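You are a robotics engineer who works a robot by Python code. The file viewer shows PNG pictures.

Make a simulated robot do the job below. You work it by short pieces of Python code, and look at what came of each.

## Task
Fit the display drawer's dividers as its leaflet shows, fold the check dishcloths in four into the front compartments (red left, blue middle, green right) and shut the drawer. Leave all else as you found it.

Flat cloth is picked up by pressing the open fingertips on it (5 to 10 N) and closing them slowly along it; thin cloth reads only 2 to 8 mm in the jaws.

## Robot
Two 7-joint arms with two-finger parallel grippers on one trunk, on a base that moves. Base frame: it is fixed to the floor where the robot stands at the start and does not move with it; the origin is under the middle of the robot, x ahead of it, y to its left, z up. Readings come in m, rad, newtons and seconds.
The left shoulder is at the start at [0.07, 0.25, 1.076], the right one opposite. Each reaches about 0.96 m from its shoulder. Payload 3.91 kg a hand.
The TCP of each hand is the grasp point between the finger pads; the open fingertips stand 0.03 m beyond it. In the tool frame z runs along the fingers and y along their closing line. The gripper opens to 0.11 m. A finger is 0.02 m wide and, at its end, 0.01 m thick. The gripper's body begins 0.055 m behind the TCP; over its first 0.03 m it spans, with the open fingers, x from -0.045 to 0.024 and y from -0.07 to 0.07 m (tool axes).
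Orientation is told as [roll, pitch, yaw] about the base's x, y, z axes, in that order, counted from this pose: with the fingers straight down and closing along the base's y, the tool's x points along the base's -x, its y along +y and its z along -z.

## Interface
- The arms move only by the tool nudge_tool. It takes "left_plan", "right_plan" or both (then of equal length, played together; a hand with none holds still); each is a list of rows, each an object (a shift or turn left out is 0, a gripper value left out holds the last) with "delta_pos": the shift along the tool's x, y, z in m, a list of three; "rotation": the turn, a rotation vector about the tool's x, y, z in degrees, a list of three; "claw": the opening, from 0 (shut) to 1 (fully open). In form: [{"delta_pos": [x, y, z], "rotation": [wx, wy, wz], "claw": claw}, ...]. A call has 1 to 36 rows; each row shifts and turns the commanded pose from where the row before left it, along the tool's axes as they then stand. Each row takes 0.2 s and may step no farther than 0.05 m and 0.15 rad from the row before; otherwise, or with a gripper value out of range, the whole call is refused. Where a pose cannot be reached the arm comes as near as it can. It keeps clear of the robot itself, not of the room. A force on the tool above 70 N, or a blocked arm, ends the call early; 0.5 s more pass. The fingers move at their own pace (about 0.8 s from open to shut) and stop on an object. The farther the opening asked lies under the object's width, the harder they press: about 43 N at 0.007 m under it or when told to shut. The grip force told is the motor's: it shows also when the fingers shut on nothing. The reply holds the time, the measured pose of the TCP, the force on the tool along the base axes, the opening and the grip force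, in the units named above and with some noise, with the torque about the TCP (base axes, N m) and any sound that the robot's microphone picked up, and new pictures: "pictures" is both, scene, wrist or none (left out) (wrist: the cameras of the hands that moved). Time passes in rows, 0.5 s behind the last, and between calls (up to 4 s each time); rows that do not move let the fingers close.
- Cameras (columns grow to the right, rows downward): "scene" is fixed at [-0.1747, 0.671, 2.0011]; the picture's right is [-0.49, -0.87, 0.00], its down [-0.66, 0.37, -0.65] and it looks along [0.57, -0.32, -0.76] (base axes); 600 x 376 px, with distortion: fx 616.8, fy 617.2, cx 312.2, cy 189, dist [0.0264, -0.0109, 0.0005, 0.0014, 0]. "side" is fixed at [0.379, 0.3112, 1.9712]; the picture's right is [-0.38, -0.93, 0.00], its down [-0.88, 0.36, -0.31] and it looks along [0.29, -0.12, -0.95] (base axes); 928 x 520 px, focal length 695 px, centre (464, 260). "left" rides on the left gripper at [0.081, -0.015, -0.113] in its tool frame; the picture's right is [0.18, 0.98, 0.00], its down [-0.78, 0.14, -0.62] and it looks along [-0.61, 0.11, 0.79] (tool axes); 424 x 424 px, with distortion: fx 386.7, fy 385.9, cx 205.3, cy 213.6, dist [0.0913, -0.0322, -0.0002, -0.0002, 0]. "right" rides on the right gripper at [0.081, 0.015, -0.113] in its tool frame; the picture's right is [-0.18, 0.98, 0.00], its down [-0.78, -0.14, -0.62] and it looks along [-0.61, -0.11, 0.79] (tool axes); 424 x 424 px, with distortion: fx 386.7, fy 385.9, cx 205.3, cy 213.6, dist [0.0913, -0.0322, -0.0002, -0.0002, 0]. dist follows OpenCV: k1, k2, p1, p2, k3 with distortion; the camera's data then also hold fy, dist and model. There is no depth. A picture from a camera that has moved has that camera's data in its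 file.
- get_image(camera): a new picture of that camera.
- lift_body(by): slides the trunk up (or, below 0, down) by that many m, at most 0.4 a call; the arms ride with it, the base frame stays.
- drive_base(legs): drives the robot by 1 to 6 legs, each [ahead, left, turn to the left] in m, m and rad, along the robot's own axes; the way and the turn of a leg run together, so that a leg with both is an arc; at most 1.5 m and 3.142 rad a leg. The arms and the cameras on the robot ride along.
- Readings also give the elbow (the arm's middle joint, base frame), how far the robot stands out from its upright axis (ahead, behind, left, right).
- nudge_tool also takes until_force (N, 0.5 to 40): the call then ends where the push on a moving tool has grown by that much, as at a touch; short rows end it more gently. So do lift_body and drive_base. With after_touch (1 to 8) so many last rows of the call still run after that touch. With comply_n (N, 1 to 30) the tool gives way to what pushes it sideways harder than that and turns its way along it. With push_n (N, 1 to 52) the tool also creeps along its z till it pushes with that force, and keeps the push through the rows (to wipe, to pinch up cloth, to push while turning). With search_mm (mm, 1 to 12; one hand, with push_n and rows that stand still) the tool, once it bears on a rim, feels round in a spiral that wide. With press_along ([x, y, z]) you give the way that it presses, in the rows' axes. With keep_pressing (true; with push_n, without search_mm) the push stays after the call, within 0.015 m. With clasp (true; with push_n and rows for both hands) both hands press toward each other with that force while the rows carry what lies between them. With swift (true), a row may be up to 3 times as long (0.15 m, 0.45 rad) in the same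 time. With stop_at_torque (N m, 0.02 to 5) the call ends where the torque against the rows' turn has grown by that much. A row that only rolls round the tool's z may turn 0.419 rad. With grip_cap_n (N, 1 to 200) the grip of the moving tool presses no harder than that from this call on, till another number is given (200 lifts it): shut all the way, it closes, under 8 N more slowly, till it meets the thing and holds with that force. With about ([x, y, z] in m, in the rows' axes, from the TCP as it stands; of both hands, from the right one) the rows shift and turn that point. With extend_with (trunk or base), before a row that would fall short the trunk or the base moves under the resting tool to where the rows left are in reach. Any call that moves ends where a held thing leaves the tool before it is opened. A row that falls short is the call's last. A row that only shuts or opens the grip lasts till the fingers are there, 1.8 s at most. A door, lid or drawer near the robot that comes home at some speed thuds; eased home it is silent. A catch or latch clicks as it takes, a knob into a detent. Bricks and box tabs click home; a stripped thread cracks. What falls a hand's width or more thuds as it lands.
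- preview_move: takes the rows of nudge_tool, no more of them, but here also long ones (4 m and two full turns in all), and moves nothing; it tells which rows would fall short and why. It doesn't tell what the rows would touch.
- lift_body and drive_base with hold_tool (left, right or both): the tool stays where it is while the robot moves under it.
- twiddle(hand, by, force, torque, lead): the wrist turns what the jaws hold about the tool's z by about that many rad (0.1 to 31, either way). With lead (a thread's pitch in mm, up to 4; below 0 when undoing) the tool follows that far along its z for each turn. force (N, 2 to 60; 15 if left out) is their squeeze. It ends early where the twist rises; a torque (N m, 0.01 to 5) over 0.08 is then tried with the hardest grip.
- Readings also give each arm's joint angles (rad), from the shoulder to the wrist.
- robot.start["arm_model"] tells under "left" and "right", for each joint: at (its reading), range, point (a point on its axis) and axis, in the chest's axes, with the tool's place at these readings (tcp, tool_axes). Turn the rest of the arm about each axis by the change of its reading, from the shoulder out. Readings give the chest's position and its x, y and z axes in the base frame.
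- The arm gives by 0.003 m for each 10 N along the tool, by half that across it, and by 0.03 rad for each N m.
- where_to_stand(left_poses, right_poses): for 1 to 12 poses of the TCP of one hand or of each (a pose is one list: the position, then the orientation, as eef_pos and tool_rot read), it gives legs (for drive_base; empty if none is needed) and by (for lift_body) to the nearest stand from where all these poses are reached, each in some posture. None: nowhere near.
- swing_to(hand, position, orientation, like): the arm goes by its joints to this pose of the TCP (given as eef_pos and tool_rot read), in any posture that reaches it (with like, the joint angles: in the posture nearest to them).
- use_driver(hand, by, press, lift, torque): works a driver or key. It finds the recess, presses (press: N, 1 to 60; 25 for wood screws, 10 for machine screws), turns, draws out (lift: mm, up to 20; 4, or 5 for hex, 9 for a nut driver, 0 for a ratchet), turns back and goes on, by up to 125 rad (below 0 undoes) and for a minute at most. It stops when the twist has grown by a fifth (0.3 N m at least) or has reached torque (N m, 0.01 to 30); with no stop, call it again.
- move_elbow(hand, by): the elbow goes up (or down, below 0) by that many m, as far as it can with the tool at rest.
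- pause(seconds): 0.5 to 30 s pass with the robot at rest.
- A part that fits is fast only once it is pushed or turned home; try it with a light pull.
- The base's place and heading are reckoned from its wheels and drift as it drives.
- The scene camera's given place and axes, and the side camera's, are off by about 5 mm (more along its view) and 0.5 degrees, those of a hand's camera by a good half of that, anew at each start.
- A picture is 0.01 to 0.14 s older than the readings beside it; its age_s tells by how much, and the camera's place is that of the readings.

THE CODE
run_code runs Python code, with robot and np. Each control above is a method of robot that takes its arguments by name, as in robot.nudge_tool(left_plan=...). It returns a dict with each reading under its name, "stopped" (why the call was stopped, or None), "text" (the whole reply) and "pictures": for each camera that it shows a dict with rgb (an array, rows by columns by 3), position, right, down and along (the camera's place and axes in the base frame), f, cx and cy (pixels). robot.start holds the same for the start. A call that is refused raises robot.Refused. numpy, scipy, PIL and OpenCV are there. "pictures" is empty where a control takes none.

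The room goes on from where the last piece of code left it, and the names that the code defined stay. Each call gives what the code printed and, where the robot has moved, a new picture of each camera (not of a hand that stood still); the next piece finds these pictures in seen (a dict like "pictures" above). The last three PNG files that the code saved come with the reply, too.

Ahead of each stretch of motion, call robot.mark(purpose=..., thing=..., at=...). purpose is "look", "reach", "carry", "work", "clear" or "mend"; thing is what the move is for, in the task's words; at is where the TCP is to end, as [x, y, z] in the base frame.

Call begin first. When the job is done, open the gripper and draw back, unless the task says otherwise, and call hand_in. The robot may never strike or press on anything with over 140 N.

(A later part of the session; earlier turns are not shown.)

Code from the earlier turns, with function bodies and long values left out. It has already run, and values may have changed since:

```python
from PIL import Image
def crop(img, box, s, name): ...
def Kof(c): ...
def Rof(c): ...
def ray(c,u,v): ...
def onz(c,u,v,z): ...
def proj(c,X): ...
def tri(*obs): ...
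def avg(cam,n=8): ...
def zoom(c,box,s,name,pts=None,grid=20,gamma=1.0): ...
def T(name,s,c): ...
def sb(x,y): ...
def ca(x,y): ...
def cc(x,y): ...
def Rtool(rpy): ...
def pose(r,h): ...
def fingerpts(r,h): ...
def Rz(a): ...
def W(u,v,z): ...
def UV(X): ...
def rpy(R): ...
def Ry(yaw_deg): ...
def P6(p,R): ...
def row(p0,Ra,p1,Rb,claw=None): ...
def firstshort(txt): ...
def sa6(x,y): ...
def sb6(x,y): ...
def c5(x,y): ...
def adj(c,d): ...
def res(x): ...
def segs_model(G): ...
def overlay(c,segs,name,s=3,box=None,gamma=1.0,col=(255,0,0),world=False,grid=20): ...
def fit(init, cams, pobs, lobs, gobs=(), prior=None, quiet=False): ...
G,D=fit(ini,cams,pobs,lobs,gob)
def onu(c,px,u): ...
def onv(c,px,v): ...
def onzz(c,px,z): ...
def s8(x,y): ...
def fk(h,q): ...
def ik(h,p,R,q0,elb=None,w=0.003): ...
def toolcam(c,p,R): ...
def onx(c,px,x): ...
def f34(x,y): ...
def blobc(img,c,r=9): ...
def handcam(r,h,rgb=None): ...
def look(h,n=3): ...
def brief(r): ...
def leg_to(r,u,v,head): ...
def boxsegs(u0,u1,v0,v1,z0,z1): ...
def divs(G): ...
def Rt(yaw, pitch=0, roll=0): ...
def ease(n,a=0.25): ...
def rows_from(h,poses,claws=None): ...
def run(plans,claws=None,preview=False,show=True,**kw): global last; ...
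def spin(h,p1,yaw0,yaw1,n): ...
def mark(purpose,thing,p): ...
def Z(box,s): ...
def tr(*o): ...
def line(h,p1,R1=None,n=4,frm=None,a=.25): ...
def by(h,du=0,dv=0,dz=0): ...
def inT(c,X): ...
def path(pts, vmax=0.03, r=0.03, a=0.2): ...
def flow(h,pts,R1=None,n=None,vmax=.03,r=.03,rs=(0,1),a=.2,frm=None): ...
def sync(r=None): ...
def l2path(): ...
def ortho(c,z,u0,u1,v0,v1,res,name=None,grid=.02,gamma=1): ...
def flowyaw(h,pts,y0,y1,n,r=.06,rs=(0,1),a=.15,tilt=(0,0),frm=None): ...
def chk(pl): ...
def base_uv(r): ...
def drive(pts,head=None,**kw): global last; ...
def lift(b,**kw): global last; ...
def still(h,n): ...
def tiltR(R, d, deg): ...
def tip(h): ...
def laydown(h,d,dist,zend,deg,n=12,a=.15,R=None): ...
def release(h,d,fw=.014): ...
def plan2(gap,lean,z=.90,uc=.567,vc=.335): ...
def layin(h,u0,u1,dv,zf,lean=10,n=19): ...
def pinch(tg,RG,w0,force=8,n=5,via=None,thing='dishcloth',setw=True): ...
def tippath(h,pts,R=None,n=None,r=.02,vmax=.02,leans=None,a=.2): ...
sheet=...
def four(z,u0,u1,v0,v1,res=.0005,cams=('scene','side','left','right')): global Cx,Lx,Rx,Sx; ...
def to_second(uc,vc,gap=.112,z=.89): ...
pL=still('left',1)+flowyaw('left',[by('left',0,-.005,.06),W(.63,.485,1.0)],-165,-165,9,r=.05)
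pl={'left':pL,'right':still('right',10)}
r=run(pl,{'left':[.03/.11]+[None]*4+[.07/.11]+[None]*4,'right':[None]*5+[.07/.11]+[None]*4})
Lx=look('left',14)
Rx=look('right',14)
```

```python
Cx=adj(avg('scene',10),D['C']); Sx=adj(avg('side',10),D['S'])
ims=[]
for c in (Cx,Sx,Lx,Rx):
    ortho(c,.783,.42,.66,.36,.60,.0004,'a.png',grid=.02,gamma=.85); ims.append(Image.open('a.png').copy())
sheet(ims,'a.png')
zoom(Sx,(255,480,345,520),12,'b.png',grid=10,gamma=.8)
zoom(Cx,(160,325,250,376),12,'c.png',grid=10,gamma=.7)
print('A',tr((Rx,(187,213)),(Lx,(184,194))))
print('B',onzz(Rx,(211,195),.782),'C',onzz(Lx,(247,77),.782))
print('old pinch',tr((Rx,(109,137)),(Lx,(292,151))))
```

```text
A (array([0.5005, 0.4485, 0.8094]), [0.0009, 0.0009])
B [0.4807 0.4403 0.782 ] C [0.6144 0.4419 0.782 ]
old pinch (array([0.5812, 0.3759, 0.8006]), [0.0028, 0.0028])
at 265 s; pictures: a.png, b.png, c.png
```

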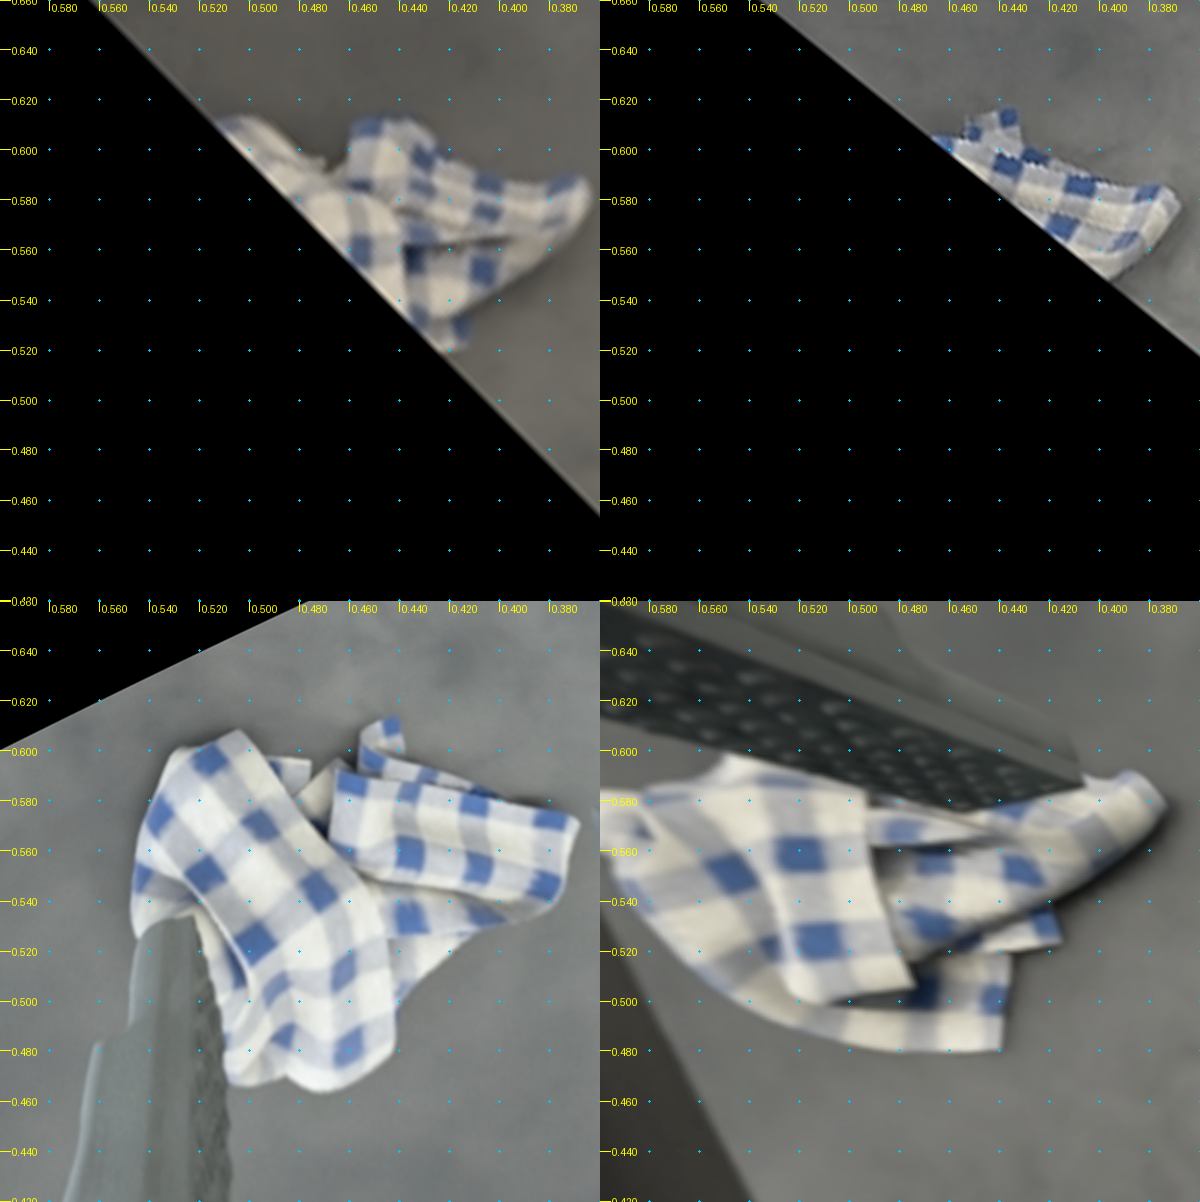

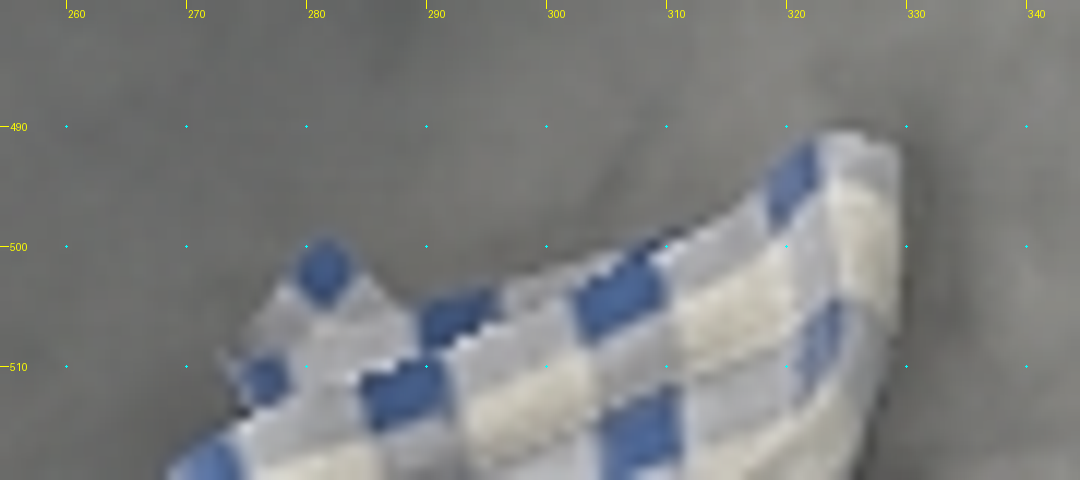

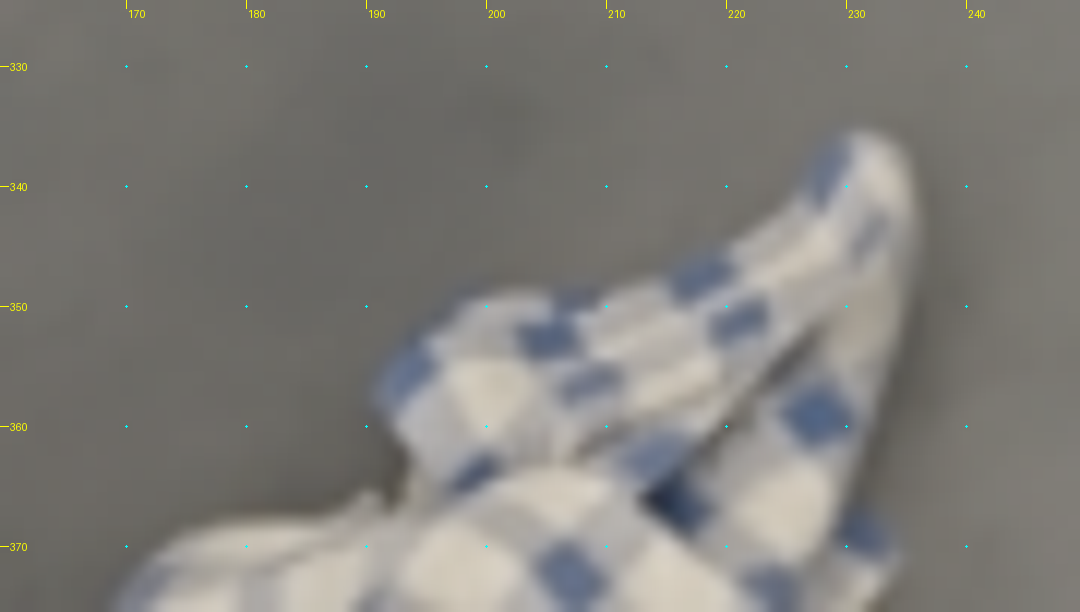

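```python
for a,b in [((172,231.5),(168,188)),((146,231),(177,164)),((123.5,231),(181,133)),((152,246),(148.5,160)),((174,242.5),(144.5,176)),((191,238),(150,196)),((191,238),(142,188)),((187,213),(184,194)),((125,213),(200,140)),((198,243),(119,181)),((183,256),(120,180)),((183,256),(122,168)),((159,265),(122,168)),((132,254),(146,141))]:
    print(a,b,tr((Rx,a),(Lx,b)))
print('C',tr((Sx,(281.5,499.5)),(Lx,(247,77))),tr((Sx,(281.5,502)),(Lx,(242.5,81.5))),tr((Cx,(199,349)),(Lx,(247,77))))
print('C2',tr((Sx,(276.5,511)),(Lx,(227,91))))
print('flap',tr((Cx,(193.5,355.5)),(Lx,(213,97))),tr((Cx,(205,353)),(Lx,(235,112))))
```

```text
(172, 231.5) (168, 188) (array([0.512 , 0.4669, 0.8246]), [0.0023, 0.0023])
(146, 231) (177, 164) (array([0.5402, 0.4699, 0.8283]), [0.0021, 0.0021])
(123.5, 231) (181, 133) (array([0.5669, 0.478 , 0.8272]), [0.0016, 0.0016])
(152, 246) (148.5, 160) (array([0.534 , 0.4929, 0.8287]), [0.0022, 0.0022])
(174, 242.5) (144.5, 176) (array([0.5112, 0.4899, 0.8196]), [0.0018, 0.0018])
(191, 238) (150, 196) (array([0.4921, 0.4778, 0.8186]), [0.0019, 0.0019])
(191, 238) (142, 188) (array([0.493 , 0.4864, 0.8116]), [0.0025, 0.0025])
(187, 213) (184, 194) (array([0.5005, 0.4485, 0.8094]), [0.0009, 0.0009])
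(125, 213) (200, 140) (array([0.5654, 0.4591, 0.8189]), [0.0034, 0.0034])
(198, 243) (119, 181) (array([0.4853, 0.5068, 0.8008]), [0.004, 0.004])
(183, 256) (120, 180) (array([0.4996, 0.5081, 0.8218]), [0.002, 0.002])
(183, 256) (122, 168) (array([0.5035, 0.512 , 0.8151]), [0.0021, 0.0021])
(159, 265) (122, 168) (array([0.5234, 0.5109, 0.8389]), [0.0018, 0.0018])
(132, 254) (146, 141) (array([0.5546, 0.5015, 0.8385]), [0.0019, 0.0019])
C (array([0.6152, 0.4382, 0.7758]), [0.0033, 0.0033]) (array([0.6114, 0.4402, 0.7787]), [0.0038, 0.0038]) (array([0.6138, 0.4378, 0.78  ]), [0.0036, 0.0036])
C2 (array([0.6032, 0.4512, 0.7933]), [0.0039, 0.0039])
flap (array([0.5963, 0.4614, 0.8096]), [0.0038, 0.0038]) (array([0.5889, 0.4378, 0.7984]), [0.0028, 0.0028])
at 265 s; pictures: none, as the robot has not moved
```

```python
sync()
gA=W(.503,.467,.824)
pL=flowyaw('left',[gA+[0,0,.07],gA],-165,-169,11,r=.05)
mark('mend','blue dishcloth',gA); r=run({'left':pL},{'left':[.05/.11]*11})
Lx=look('left',4); Rx=look('right',4)
sheet([Image.fromarray(Lx['rgb']).resize((760,760),Image.BICUBIC),Image.fromarray(Rx['rgb']).crop((80,110,290,320)).resize((760,760),Image.BICUBIC)],'c.png')
```

```text
t 267.4 stopped None
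left uvz [0.5031 0.4663 0.8236] rpy [   0.4     0.4  -168.73] F [-0.1  0.1  1. ] T [0.02 0.   0.  ] w 0.0498 g 0.1 q [ 1.28  0.56 -1.74  1.9   1.22 -1.35 -1.56]
right uvz [0.4565 0.251  0.9982] rpy [-12.43  -3.72 104.68] F [-0.1 -0.3 -0.6] T [ 0.05 -0.03  0.01] w 0.0696 g 0.1 q [ 1.8   0.73 -1.88  2.31 -1.75  1.23  2.94]
{"left joints allow a turn about the tool's z of": [1.396, -5.061]}
at 267 s; pictures: scene, left, side, c.png
```

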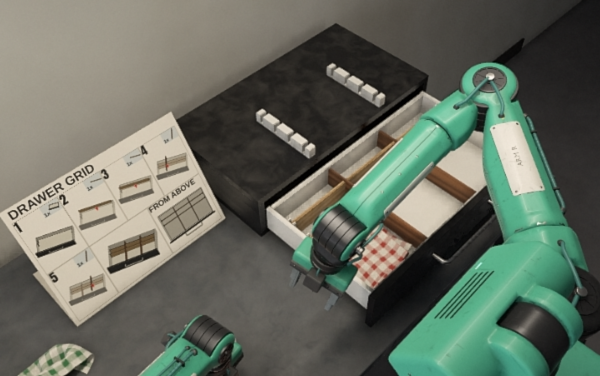

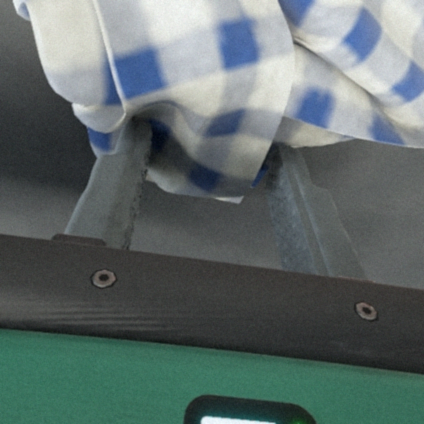

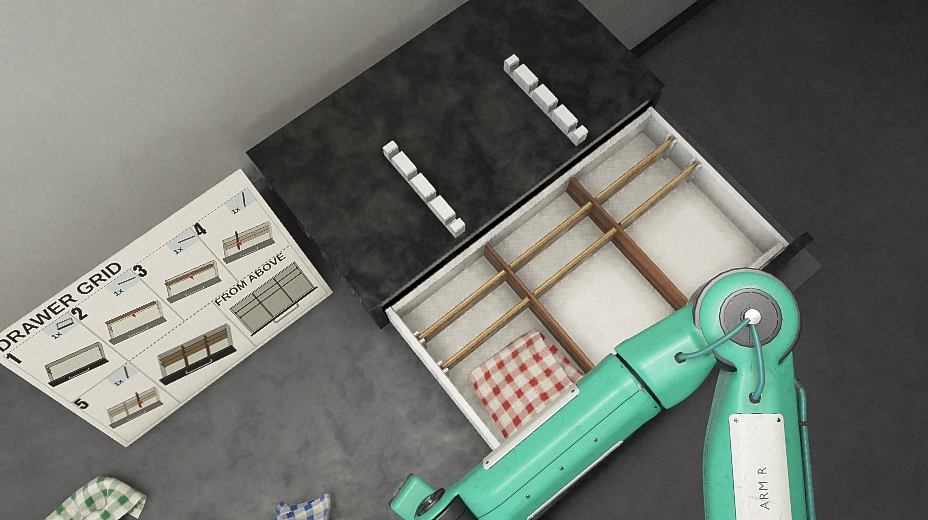

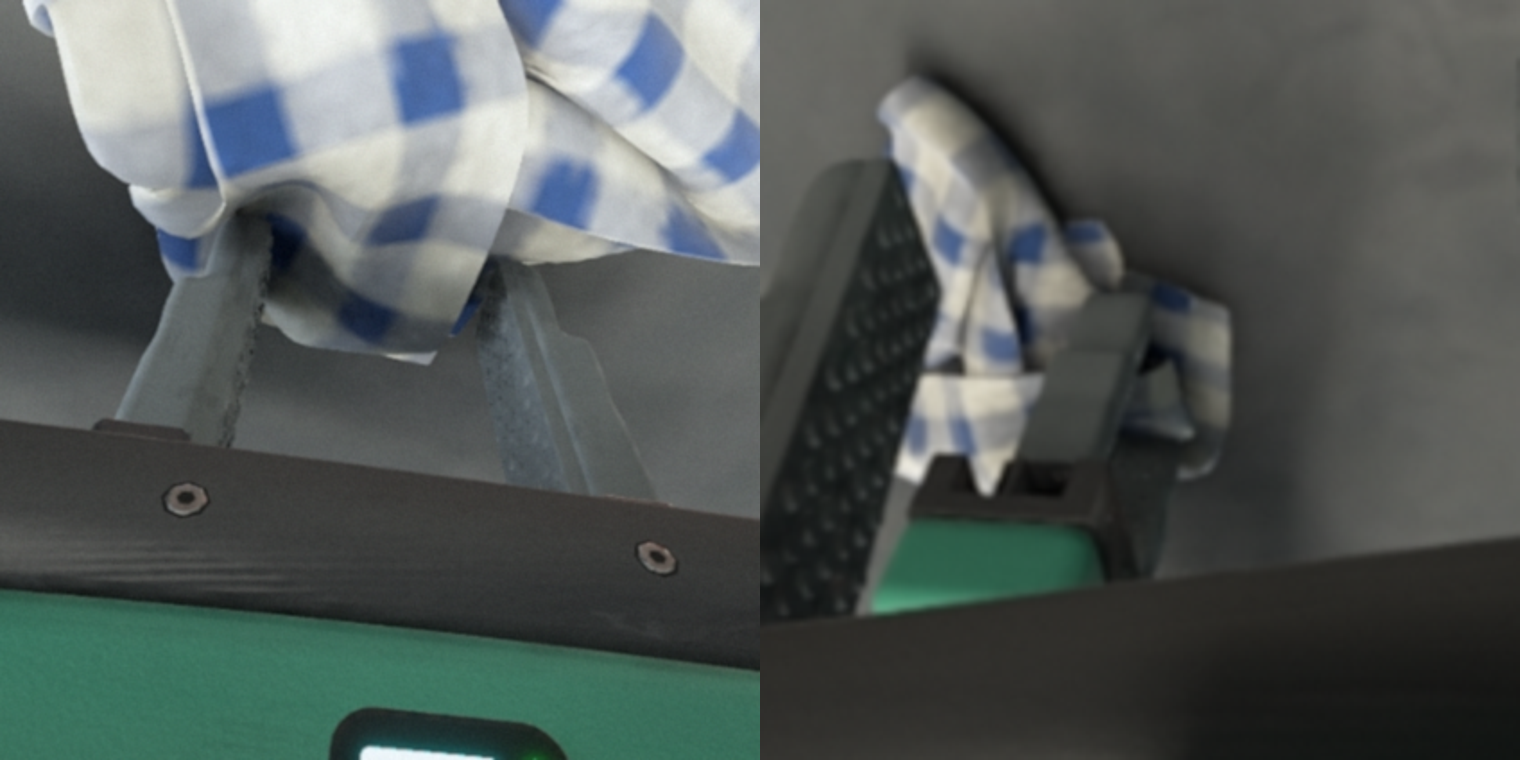

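```python
sync(); n=16
pL=still('left',6)+flowyaw('left',[by('left',.005,.01,.09),W(.565,.60,.935)],-169,-175,n,r=.07)
pR=still('right',6)+flowyaw('right',[W(.55,.39,.97)],105,180,n)
pl={'left':pL,'right':pR}; chk(pl)
cl={'left':[.035/.11,.02/.11,.01/.11,0]+[None]*(n+2),'right':[None]*8+[.06/.11]+[None]*(n-3)}
r=run(pl,cl,preview=True)
if 'every row is in reach' in r['text']:
    mark('mend','blue dishcloth',pL[-1][0]); r=run(pl,cl)
    Lx=look('left',4); Rx=look('right',4)
    sheet([Image.fromarray(Lx['rgb']).resize((760,760),Image.BICUBIC),Image.fromarray(Rx['rgb']).resize((760,760),Image.BICUBIC)],'c.png')
```

```text
left 22 max step 0.0153 0.46 (8.59)
right 22 max step 0.0124 5.59 (8.59)
every row is in reach
t 274.4 stopped None
left uvz [0.5656 0.6    0.935 ] rpy [  -0.11    0.   -174.81] F [-0.1 -0.1  0.2] T [-0.01 -0.03  0.03] w 0.0042 g 42.0 q [ 1.48  0.84 -1.65  1.88  1.46 -1.45 -2.01]
right uvz [0.5508 0.3903 0.9692] rpy [  0.23   0.17 179.69] F [-0.1 -0.2  0.1] T [ 0.02 -0.01  0.  ] w 0.0595 g 0.2 q [ 1.71  0.26 -1.84  1.71 -1.48  1.32  1.44]
{"left joints allow a turn about the tool's z of": [0.873, -5.061], "right joints allow a turn about the tool's z of": [1.571, -4.363]}
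at 274 s; pictures: scene, right, left, side, c.png
```

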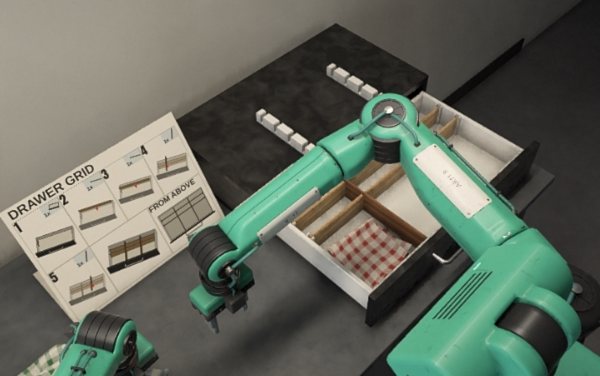

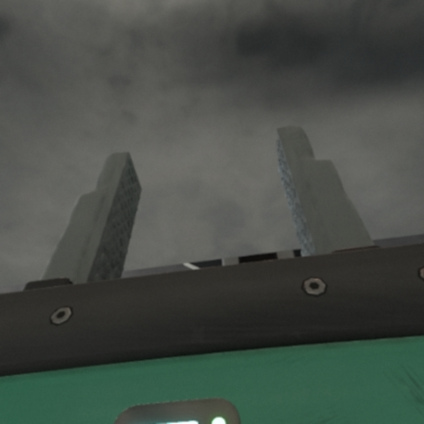

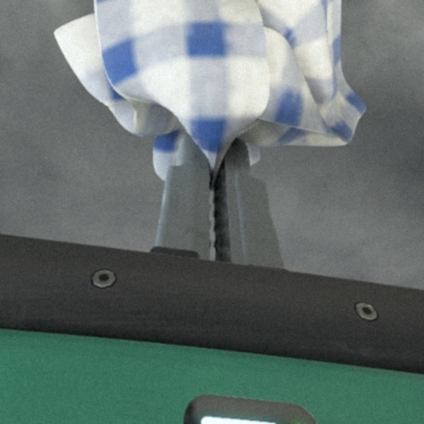

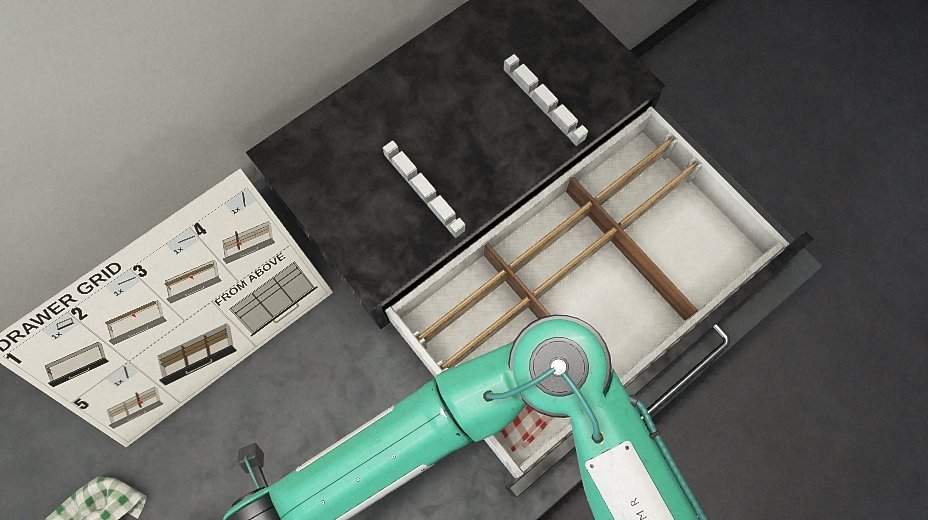

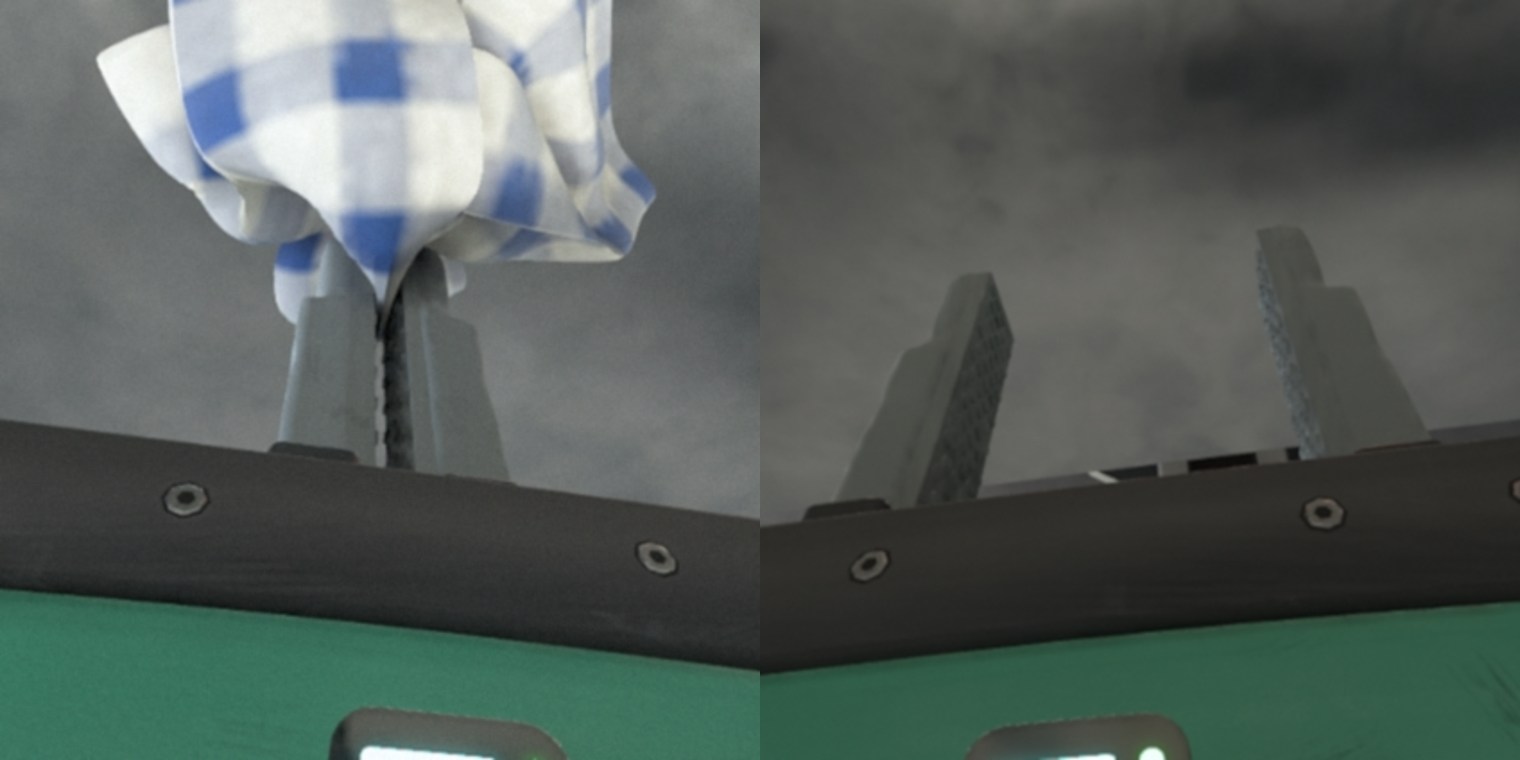

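```python
sync(); n=12
RR=tiltR(Rt(100),(0,-1),15)
pR=flow('right',[W(.62,.37,.96)],RR,n=n)
pl={'right':pR}; chk(pl)
r=run(pl,preview=True)
if 'every row is in reach' in r['text']:
    mark('mend','blue dishcloth',pR[-1][0]); r=run(pl,{'right':[.08/.11]*n})
    Lx=look('left',4); Rx=look('right',8)
    Image.fromarray(Rx['rgb']).resize((1060,1060),Image.BICUBIC).save('b.png')
```

```text
right 12 max step 0.0075 8.3 (8.59)
every row is in reach
t 277.3 stopped None
left uvz [0.5655 0.5997 0.9351] rpy [  -0.11    0.   -174.81] F [-0.2 -0.2  0.4] T [-0.01 -0.02  0.03] w 0.0042 g 43.2 q [ 1.48  0.84 -1.65  1.88  1.46 -1.45 -2.01]
right uvz [0.6202 0.3697 0.9609] rpy [ -2.81 -15.01 100.61] F [-0.  -0.1 -0.1] T [ 0.01 -0.01 -0.01] w 0.0795 g 0.0 q [ 1.65  0.39 -1.82  1.59 -1.4   1.1   2.55]
{"right joints allow a turn about the tool's z of": [0.524, -5.411]}
at 278 s; pictures: scene, right, side, b.png
```

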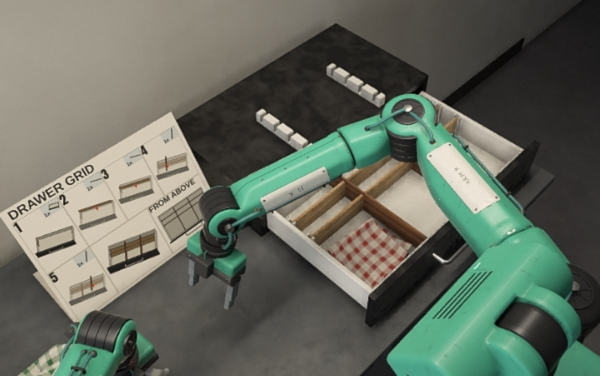

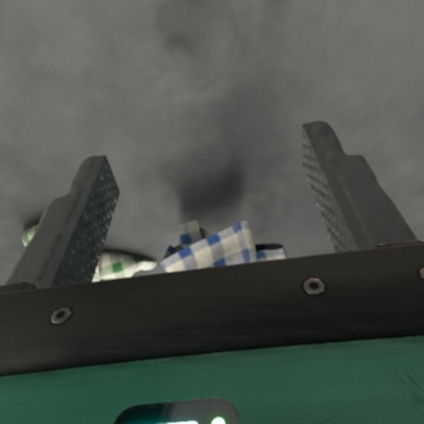

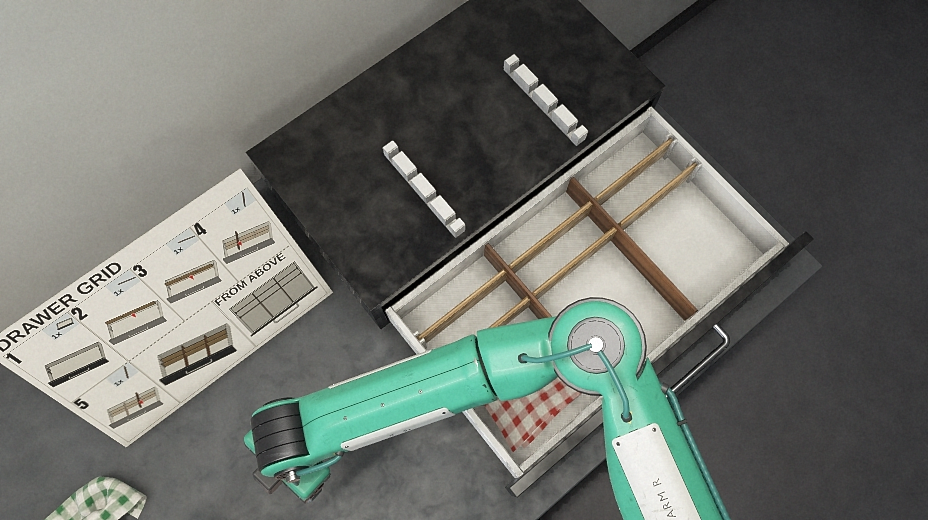

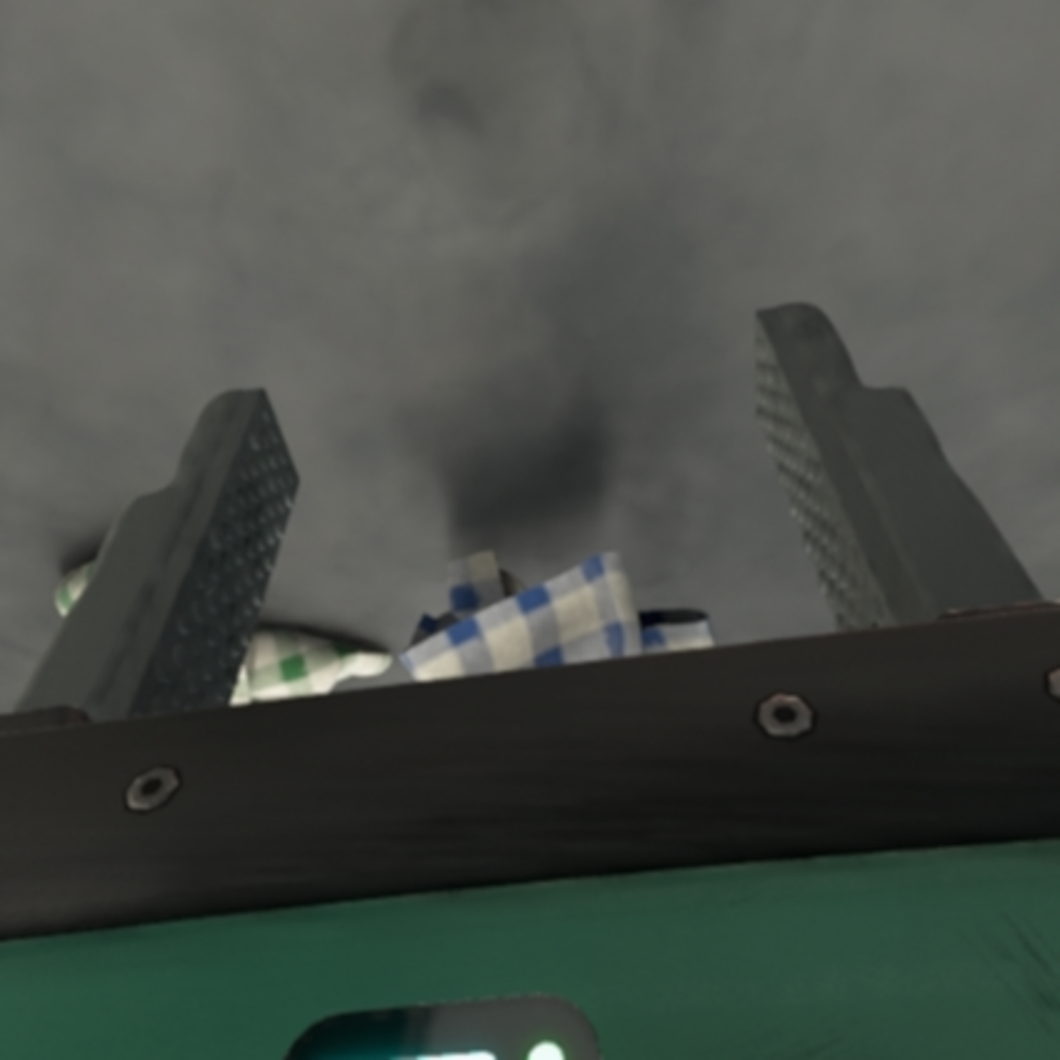

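```python
Lx=look('left',8); Rx=look('right',12)
zoom(Rx,(140,195,310,285),7,'b.png',grid=10,gamma=.8)
zoom(Lx,(40,0,390,220),3.4,'a.png',grid=20)
for a,b in [((245,221),(366,107)),((237,227),(356,102)),((213,240),(336,55)),((247,252),(340,132)),((250,255),(350,142))]:
    print(a,b,tr((Rx,a),(Lx,b)))
```

```text
(245, 221) (366, 107) (array([0.5856, 0.5247, 0.8568]), [0.0009, 0.0009])
(237, 227) (356, 102) (array([0.5897, 0.5319, 0.8587]), [0.0014, 0.0014])
(213, 240) (336, 55) (array([0.6085, 0.5521, 0.8593]), [0.0026, 0.0026])
(247, 252) (340, 132) (array([0.581 , 0.5413, 0.8781]), [0.0018, 0.0018])
(250, 255) (350, 142) (array([0.5794, 0.5372, 0.8834]), [0.0017, 0.0017])
at 278 s; pictures: b.png, a.png
```

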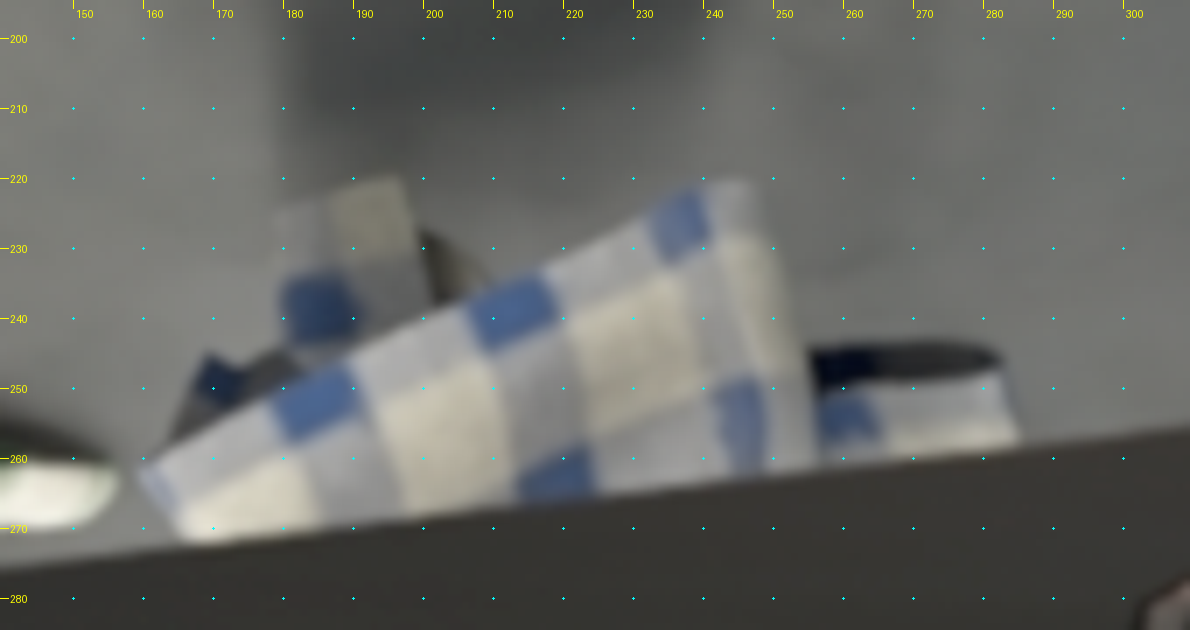

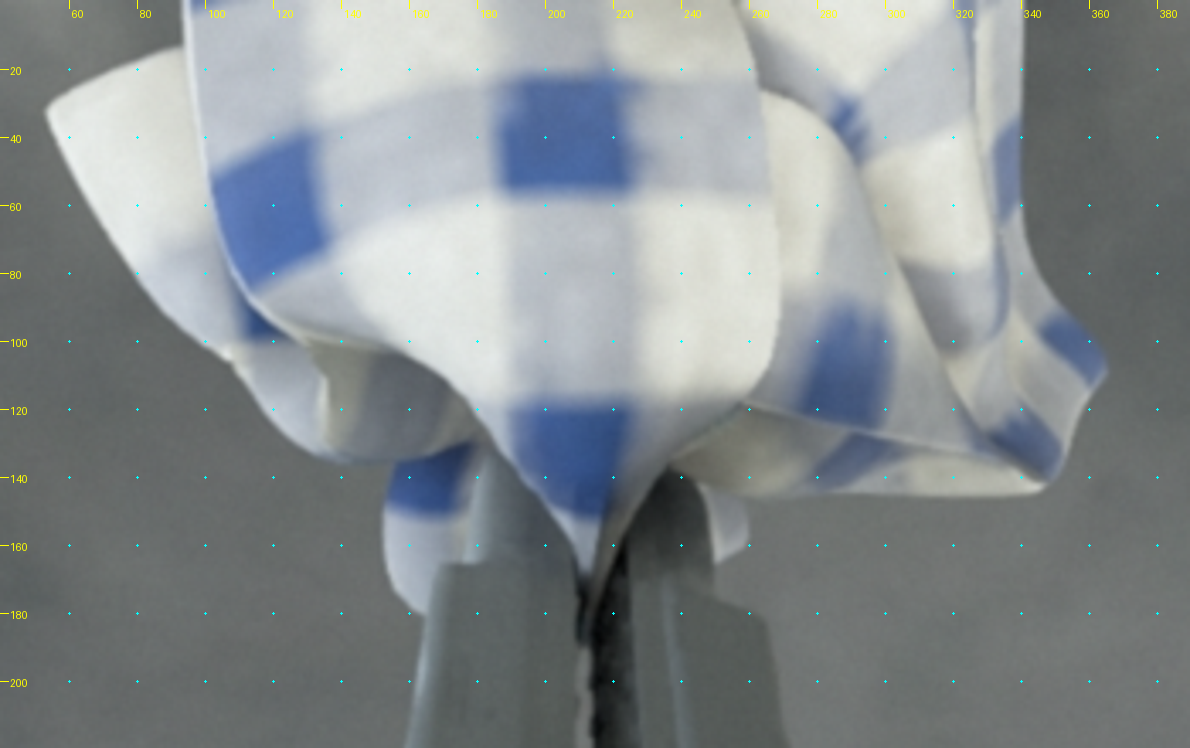

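```python
sync(); n=12
RR=tiltR(Rt(88),(0,-1),48); zz=RR[:,2]; g=W(.597,.531,.876)
pR=flow('right',[g-.05*zz,g],RR,n=n,r=.05,rs=(0,.8))
pl={'right':pR+[pR[-1]]*4}; chk(pl)
cl={'right':[.05/.11]*n+[.025/.11,.01/.11,0,0]}
r=run(pl,cl,preview=True)
if 'every row is in reach' in r['text']:
    mark('mend','blue dishcloth',g); r=run(pl,cl)
    Lx=look('left',3); Rx=look('right',3)
    sheet([Image.fromarray(Lx['rgb']).resize((760,760),Image.BICUBIC),Image.fromarray(Rx['rgb']).resize((760,760),Image.BICUBIC)],'c.png')
```

```text
right 16 max step 0.019 4.47 (8.59)
every row is in reach
t 286.6 stopped None
left uvz [0.5656 0.6    0.935 ] rpy [  -0.11    0.   -174.81] F [ 0.1 -0.1  0.4] T [-0.01  0.    0.03] w 0.0042 g 42.9 q [ 1.48  0.84 -1.65  1.88  1.46 -1.45 -2.01]
right uvz [0.5971 0.5309 0.8749] rpy [  2.58 -47.61  86.75] F [-0.3  0.6 -0.9] T [ 0.04 -0.02 -0.03] w 0.0029 g 18.3 q [ 1.29  0.22 -1.69  1.43 -1.4   0.59  2.6 ]
{"right joints allow a turn about the tool's z of": [1.92, -5.585]}
at 287 s; pictures: scene, right, side, c.png
```

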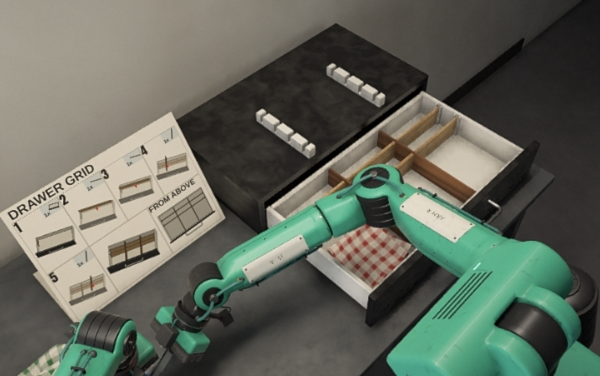

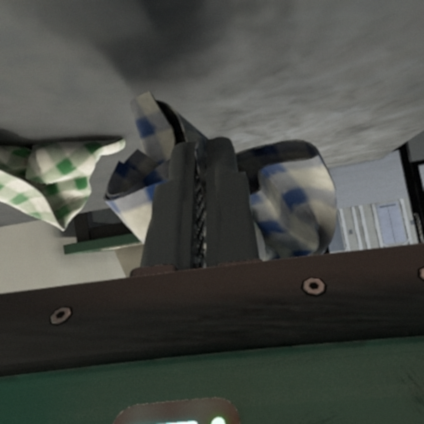

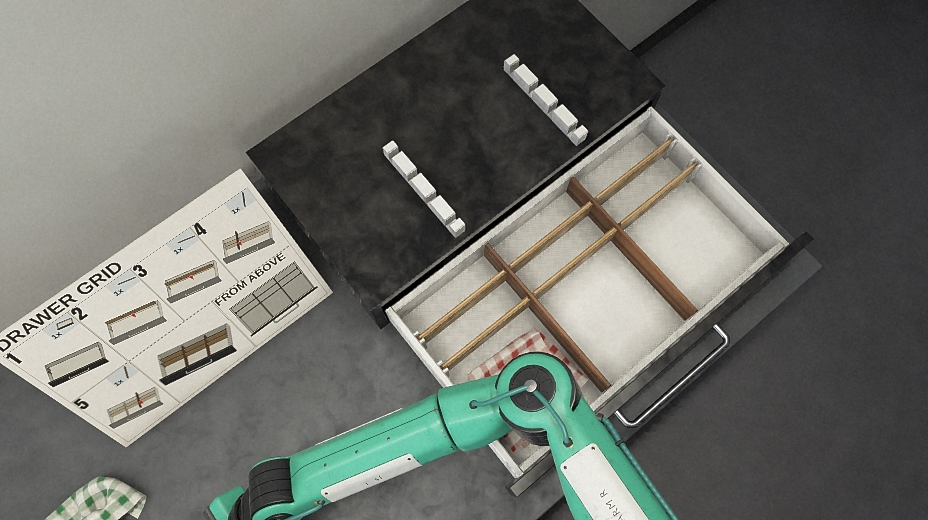

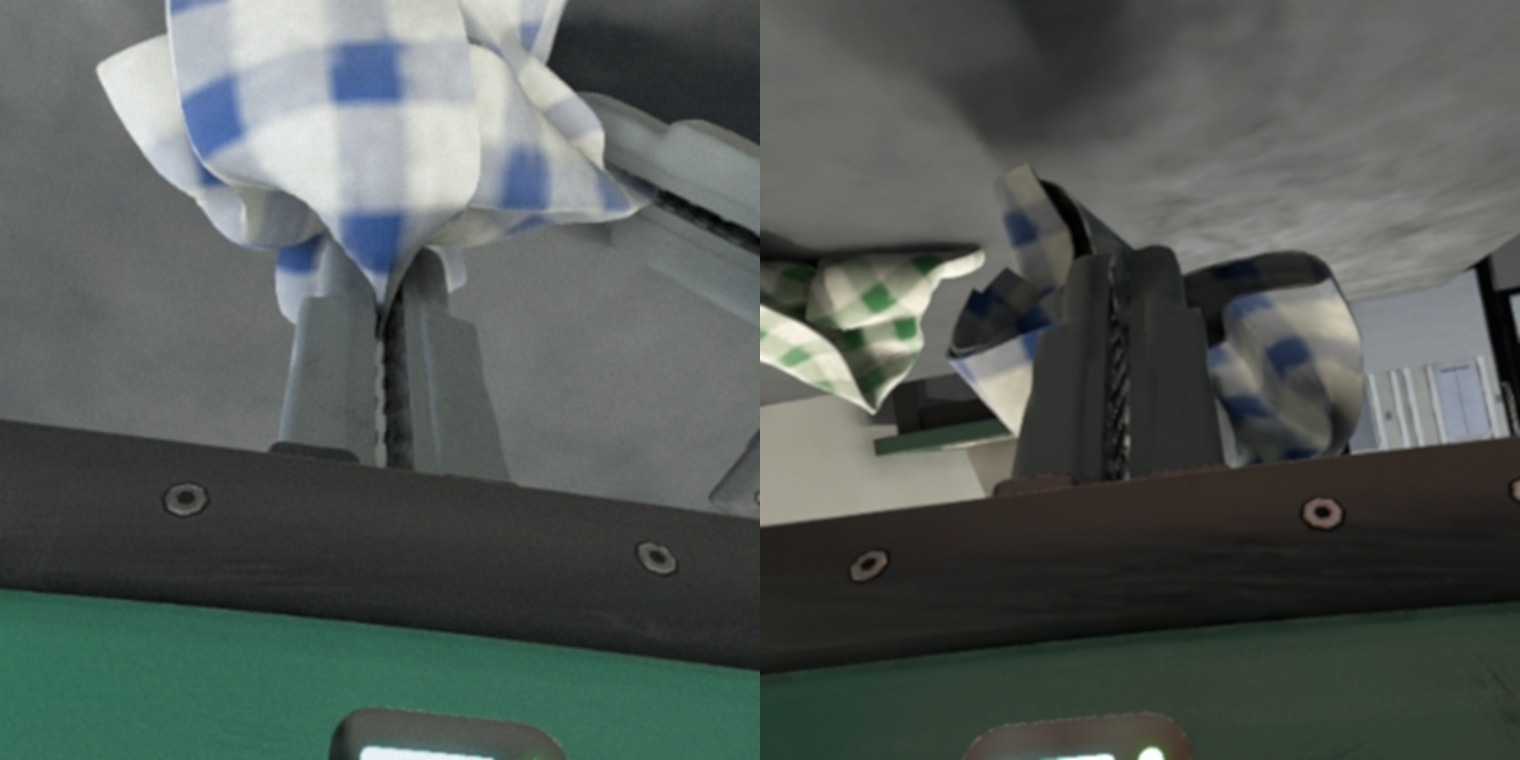

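```python
sync(); n=14
pL=flowyaw('left',[W(.52,.53,1.03)],-175,-205,n)
pR=line('right',W(.655,.345,.99),tiltR(Rt(115),(.5,-.86),35),n=n)
pl={'left':pL,'right':pR}; chk(pl)
print(np.round([np.linalg.norm(a[0]+.03*a[1][:,2]-b[0]-.03*b[1][:,2]) for a,b in zip(pL,pR)],3))
r=run(pl,preview=True)
if 'every row is in reach' in r['text']:
    mark('mend','blue dishcloth',pR[-1][0]); r=run(pl,until_force=6)
    Lx=look('left',3); Rx=look('right',3); Cx=adj(avg('scene',6),D['C'])
    sheet([Image.fromarray(Lx['rgb']).resize((760,760),Image.BICUBIC),Image.fromarray(Rx['rgb']).resize((760,760),Image.BICUBIC)],'c.png')
    zoom(Cx,(120,230,290,376),6,'a.png',grid=10,gamma=.75)
```

```text
left 14 max step 0.0106 2.53 (8.59)
right 14 max step 0.021 2.83 (8.59)
[0.078 0.083 0.091 0.102 0.114 0.127 0.14  0.154 0.167 0.181 0.195 0.205 0.211 0.215]
every row is in reach
t 289.4 stopped stopped in row 5 (right hand): the force on the tool changed by as much as was asked; the commanded pose now lies on the row's line, as far along as the tool got
left uvz [0.5559 0.581  0.9572] rpy [  0.52   0.   177.69] F [ 2.5 -3.7 -0.9] T [-0.14 -0.03  0.02] w 0.0043 g 43.0 q [ 1.5   0.82 -1.62  1.92  1.49 -1.48 -2.09]
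right uvz [0.6072 0.4944 0.8995] rpy [  2.12 -45.21  93.16] F [-2.2  4.4  0.9] T [0.   0.   0.03] w 0.0029 g 18.2 q [ 1.31  0.29 -1.63  1.43 -1.29  0.75  2.42]
{"left joints allow a turn about the tool's z of": [0.873, -5.061], "right joints allow a turn about the tool's z of": [1.745, -5.411], 'stopped in row 5 (right hand)': "the force on the tool changed by as much as was asked; the commanded pose now lies on the row's line, as far along as the tool got"}
at 290 s; pictures: scene, right, left, side, c.png, a.png
```

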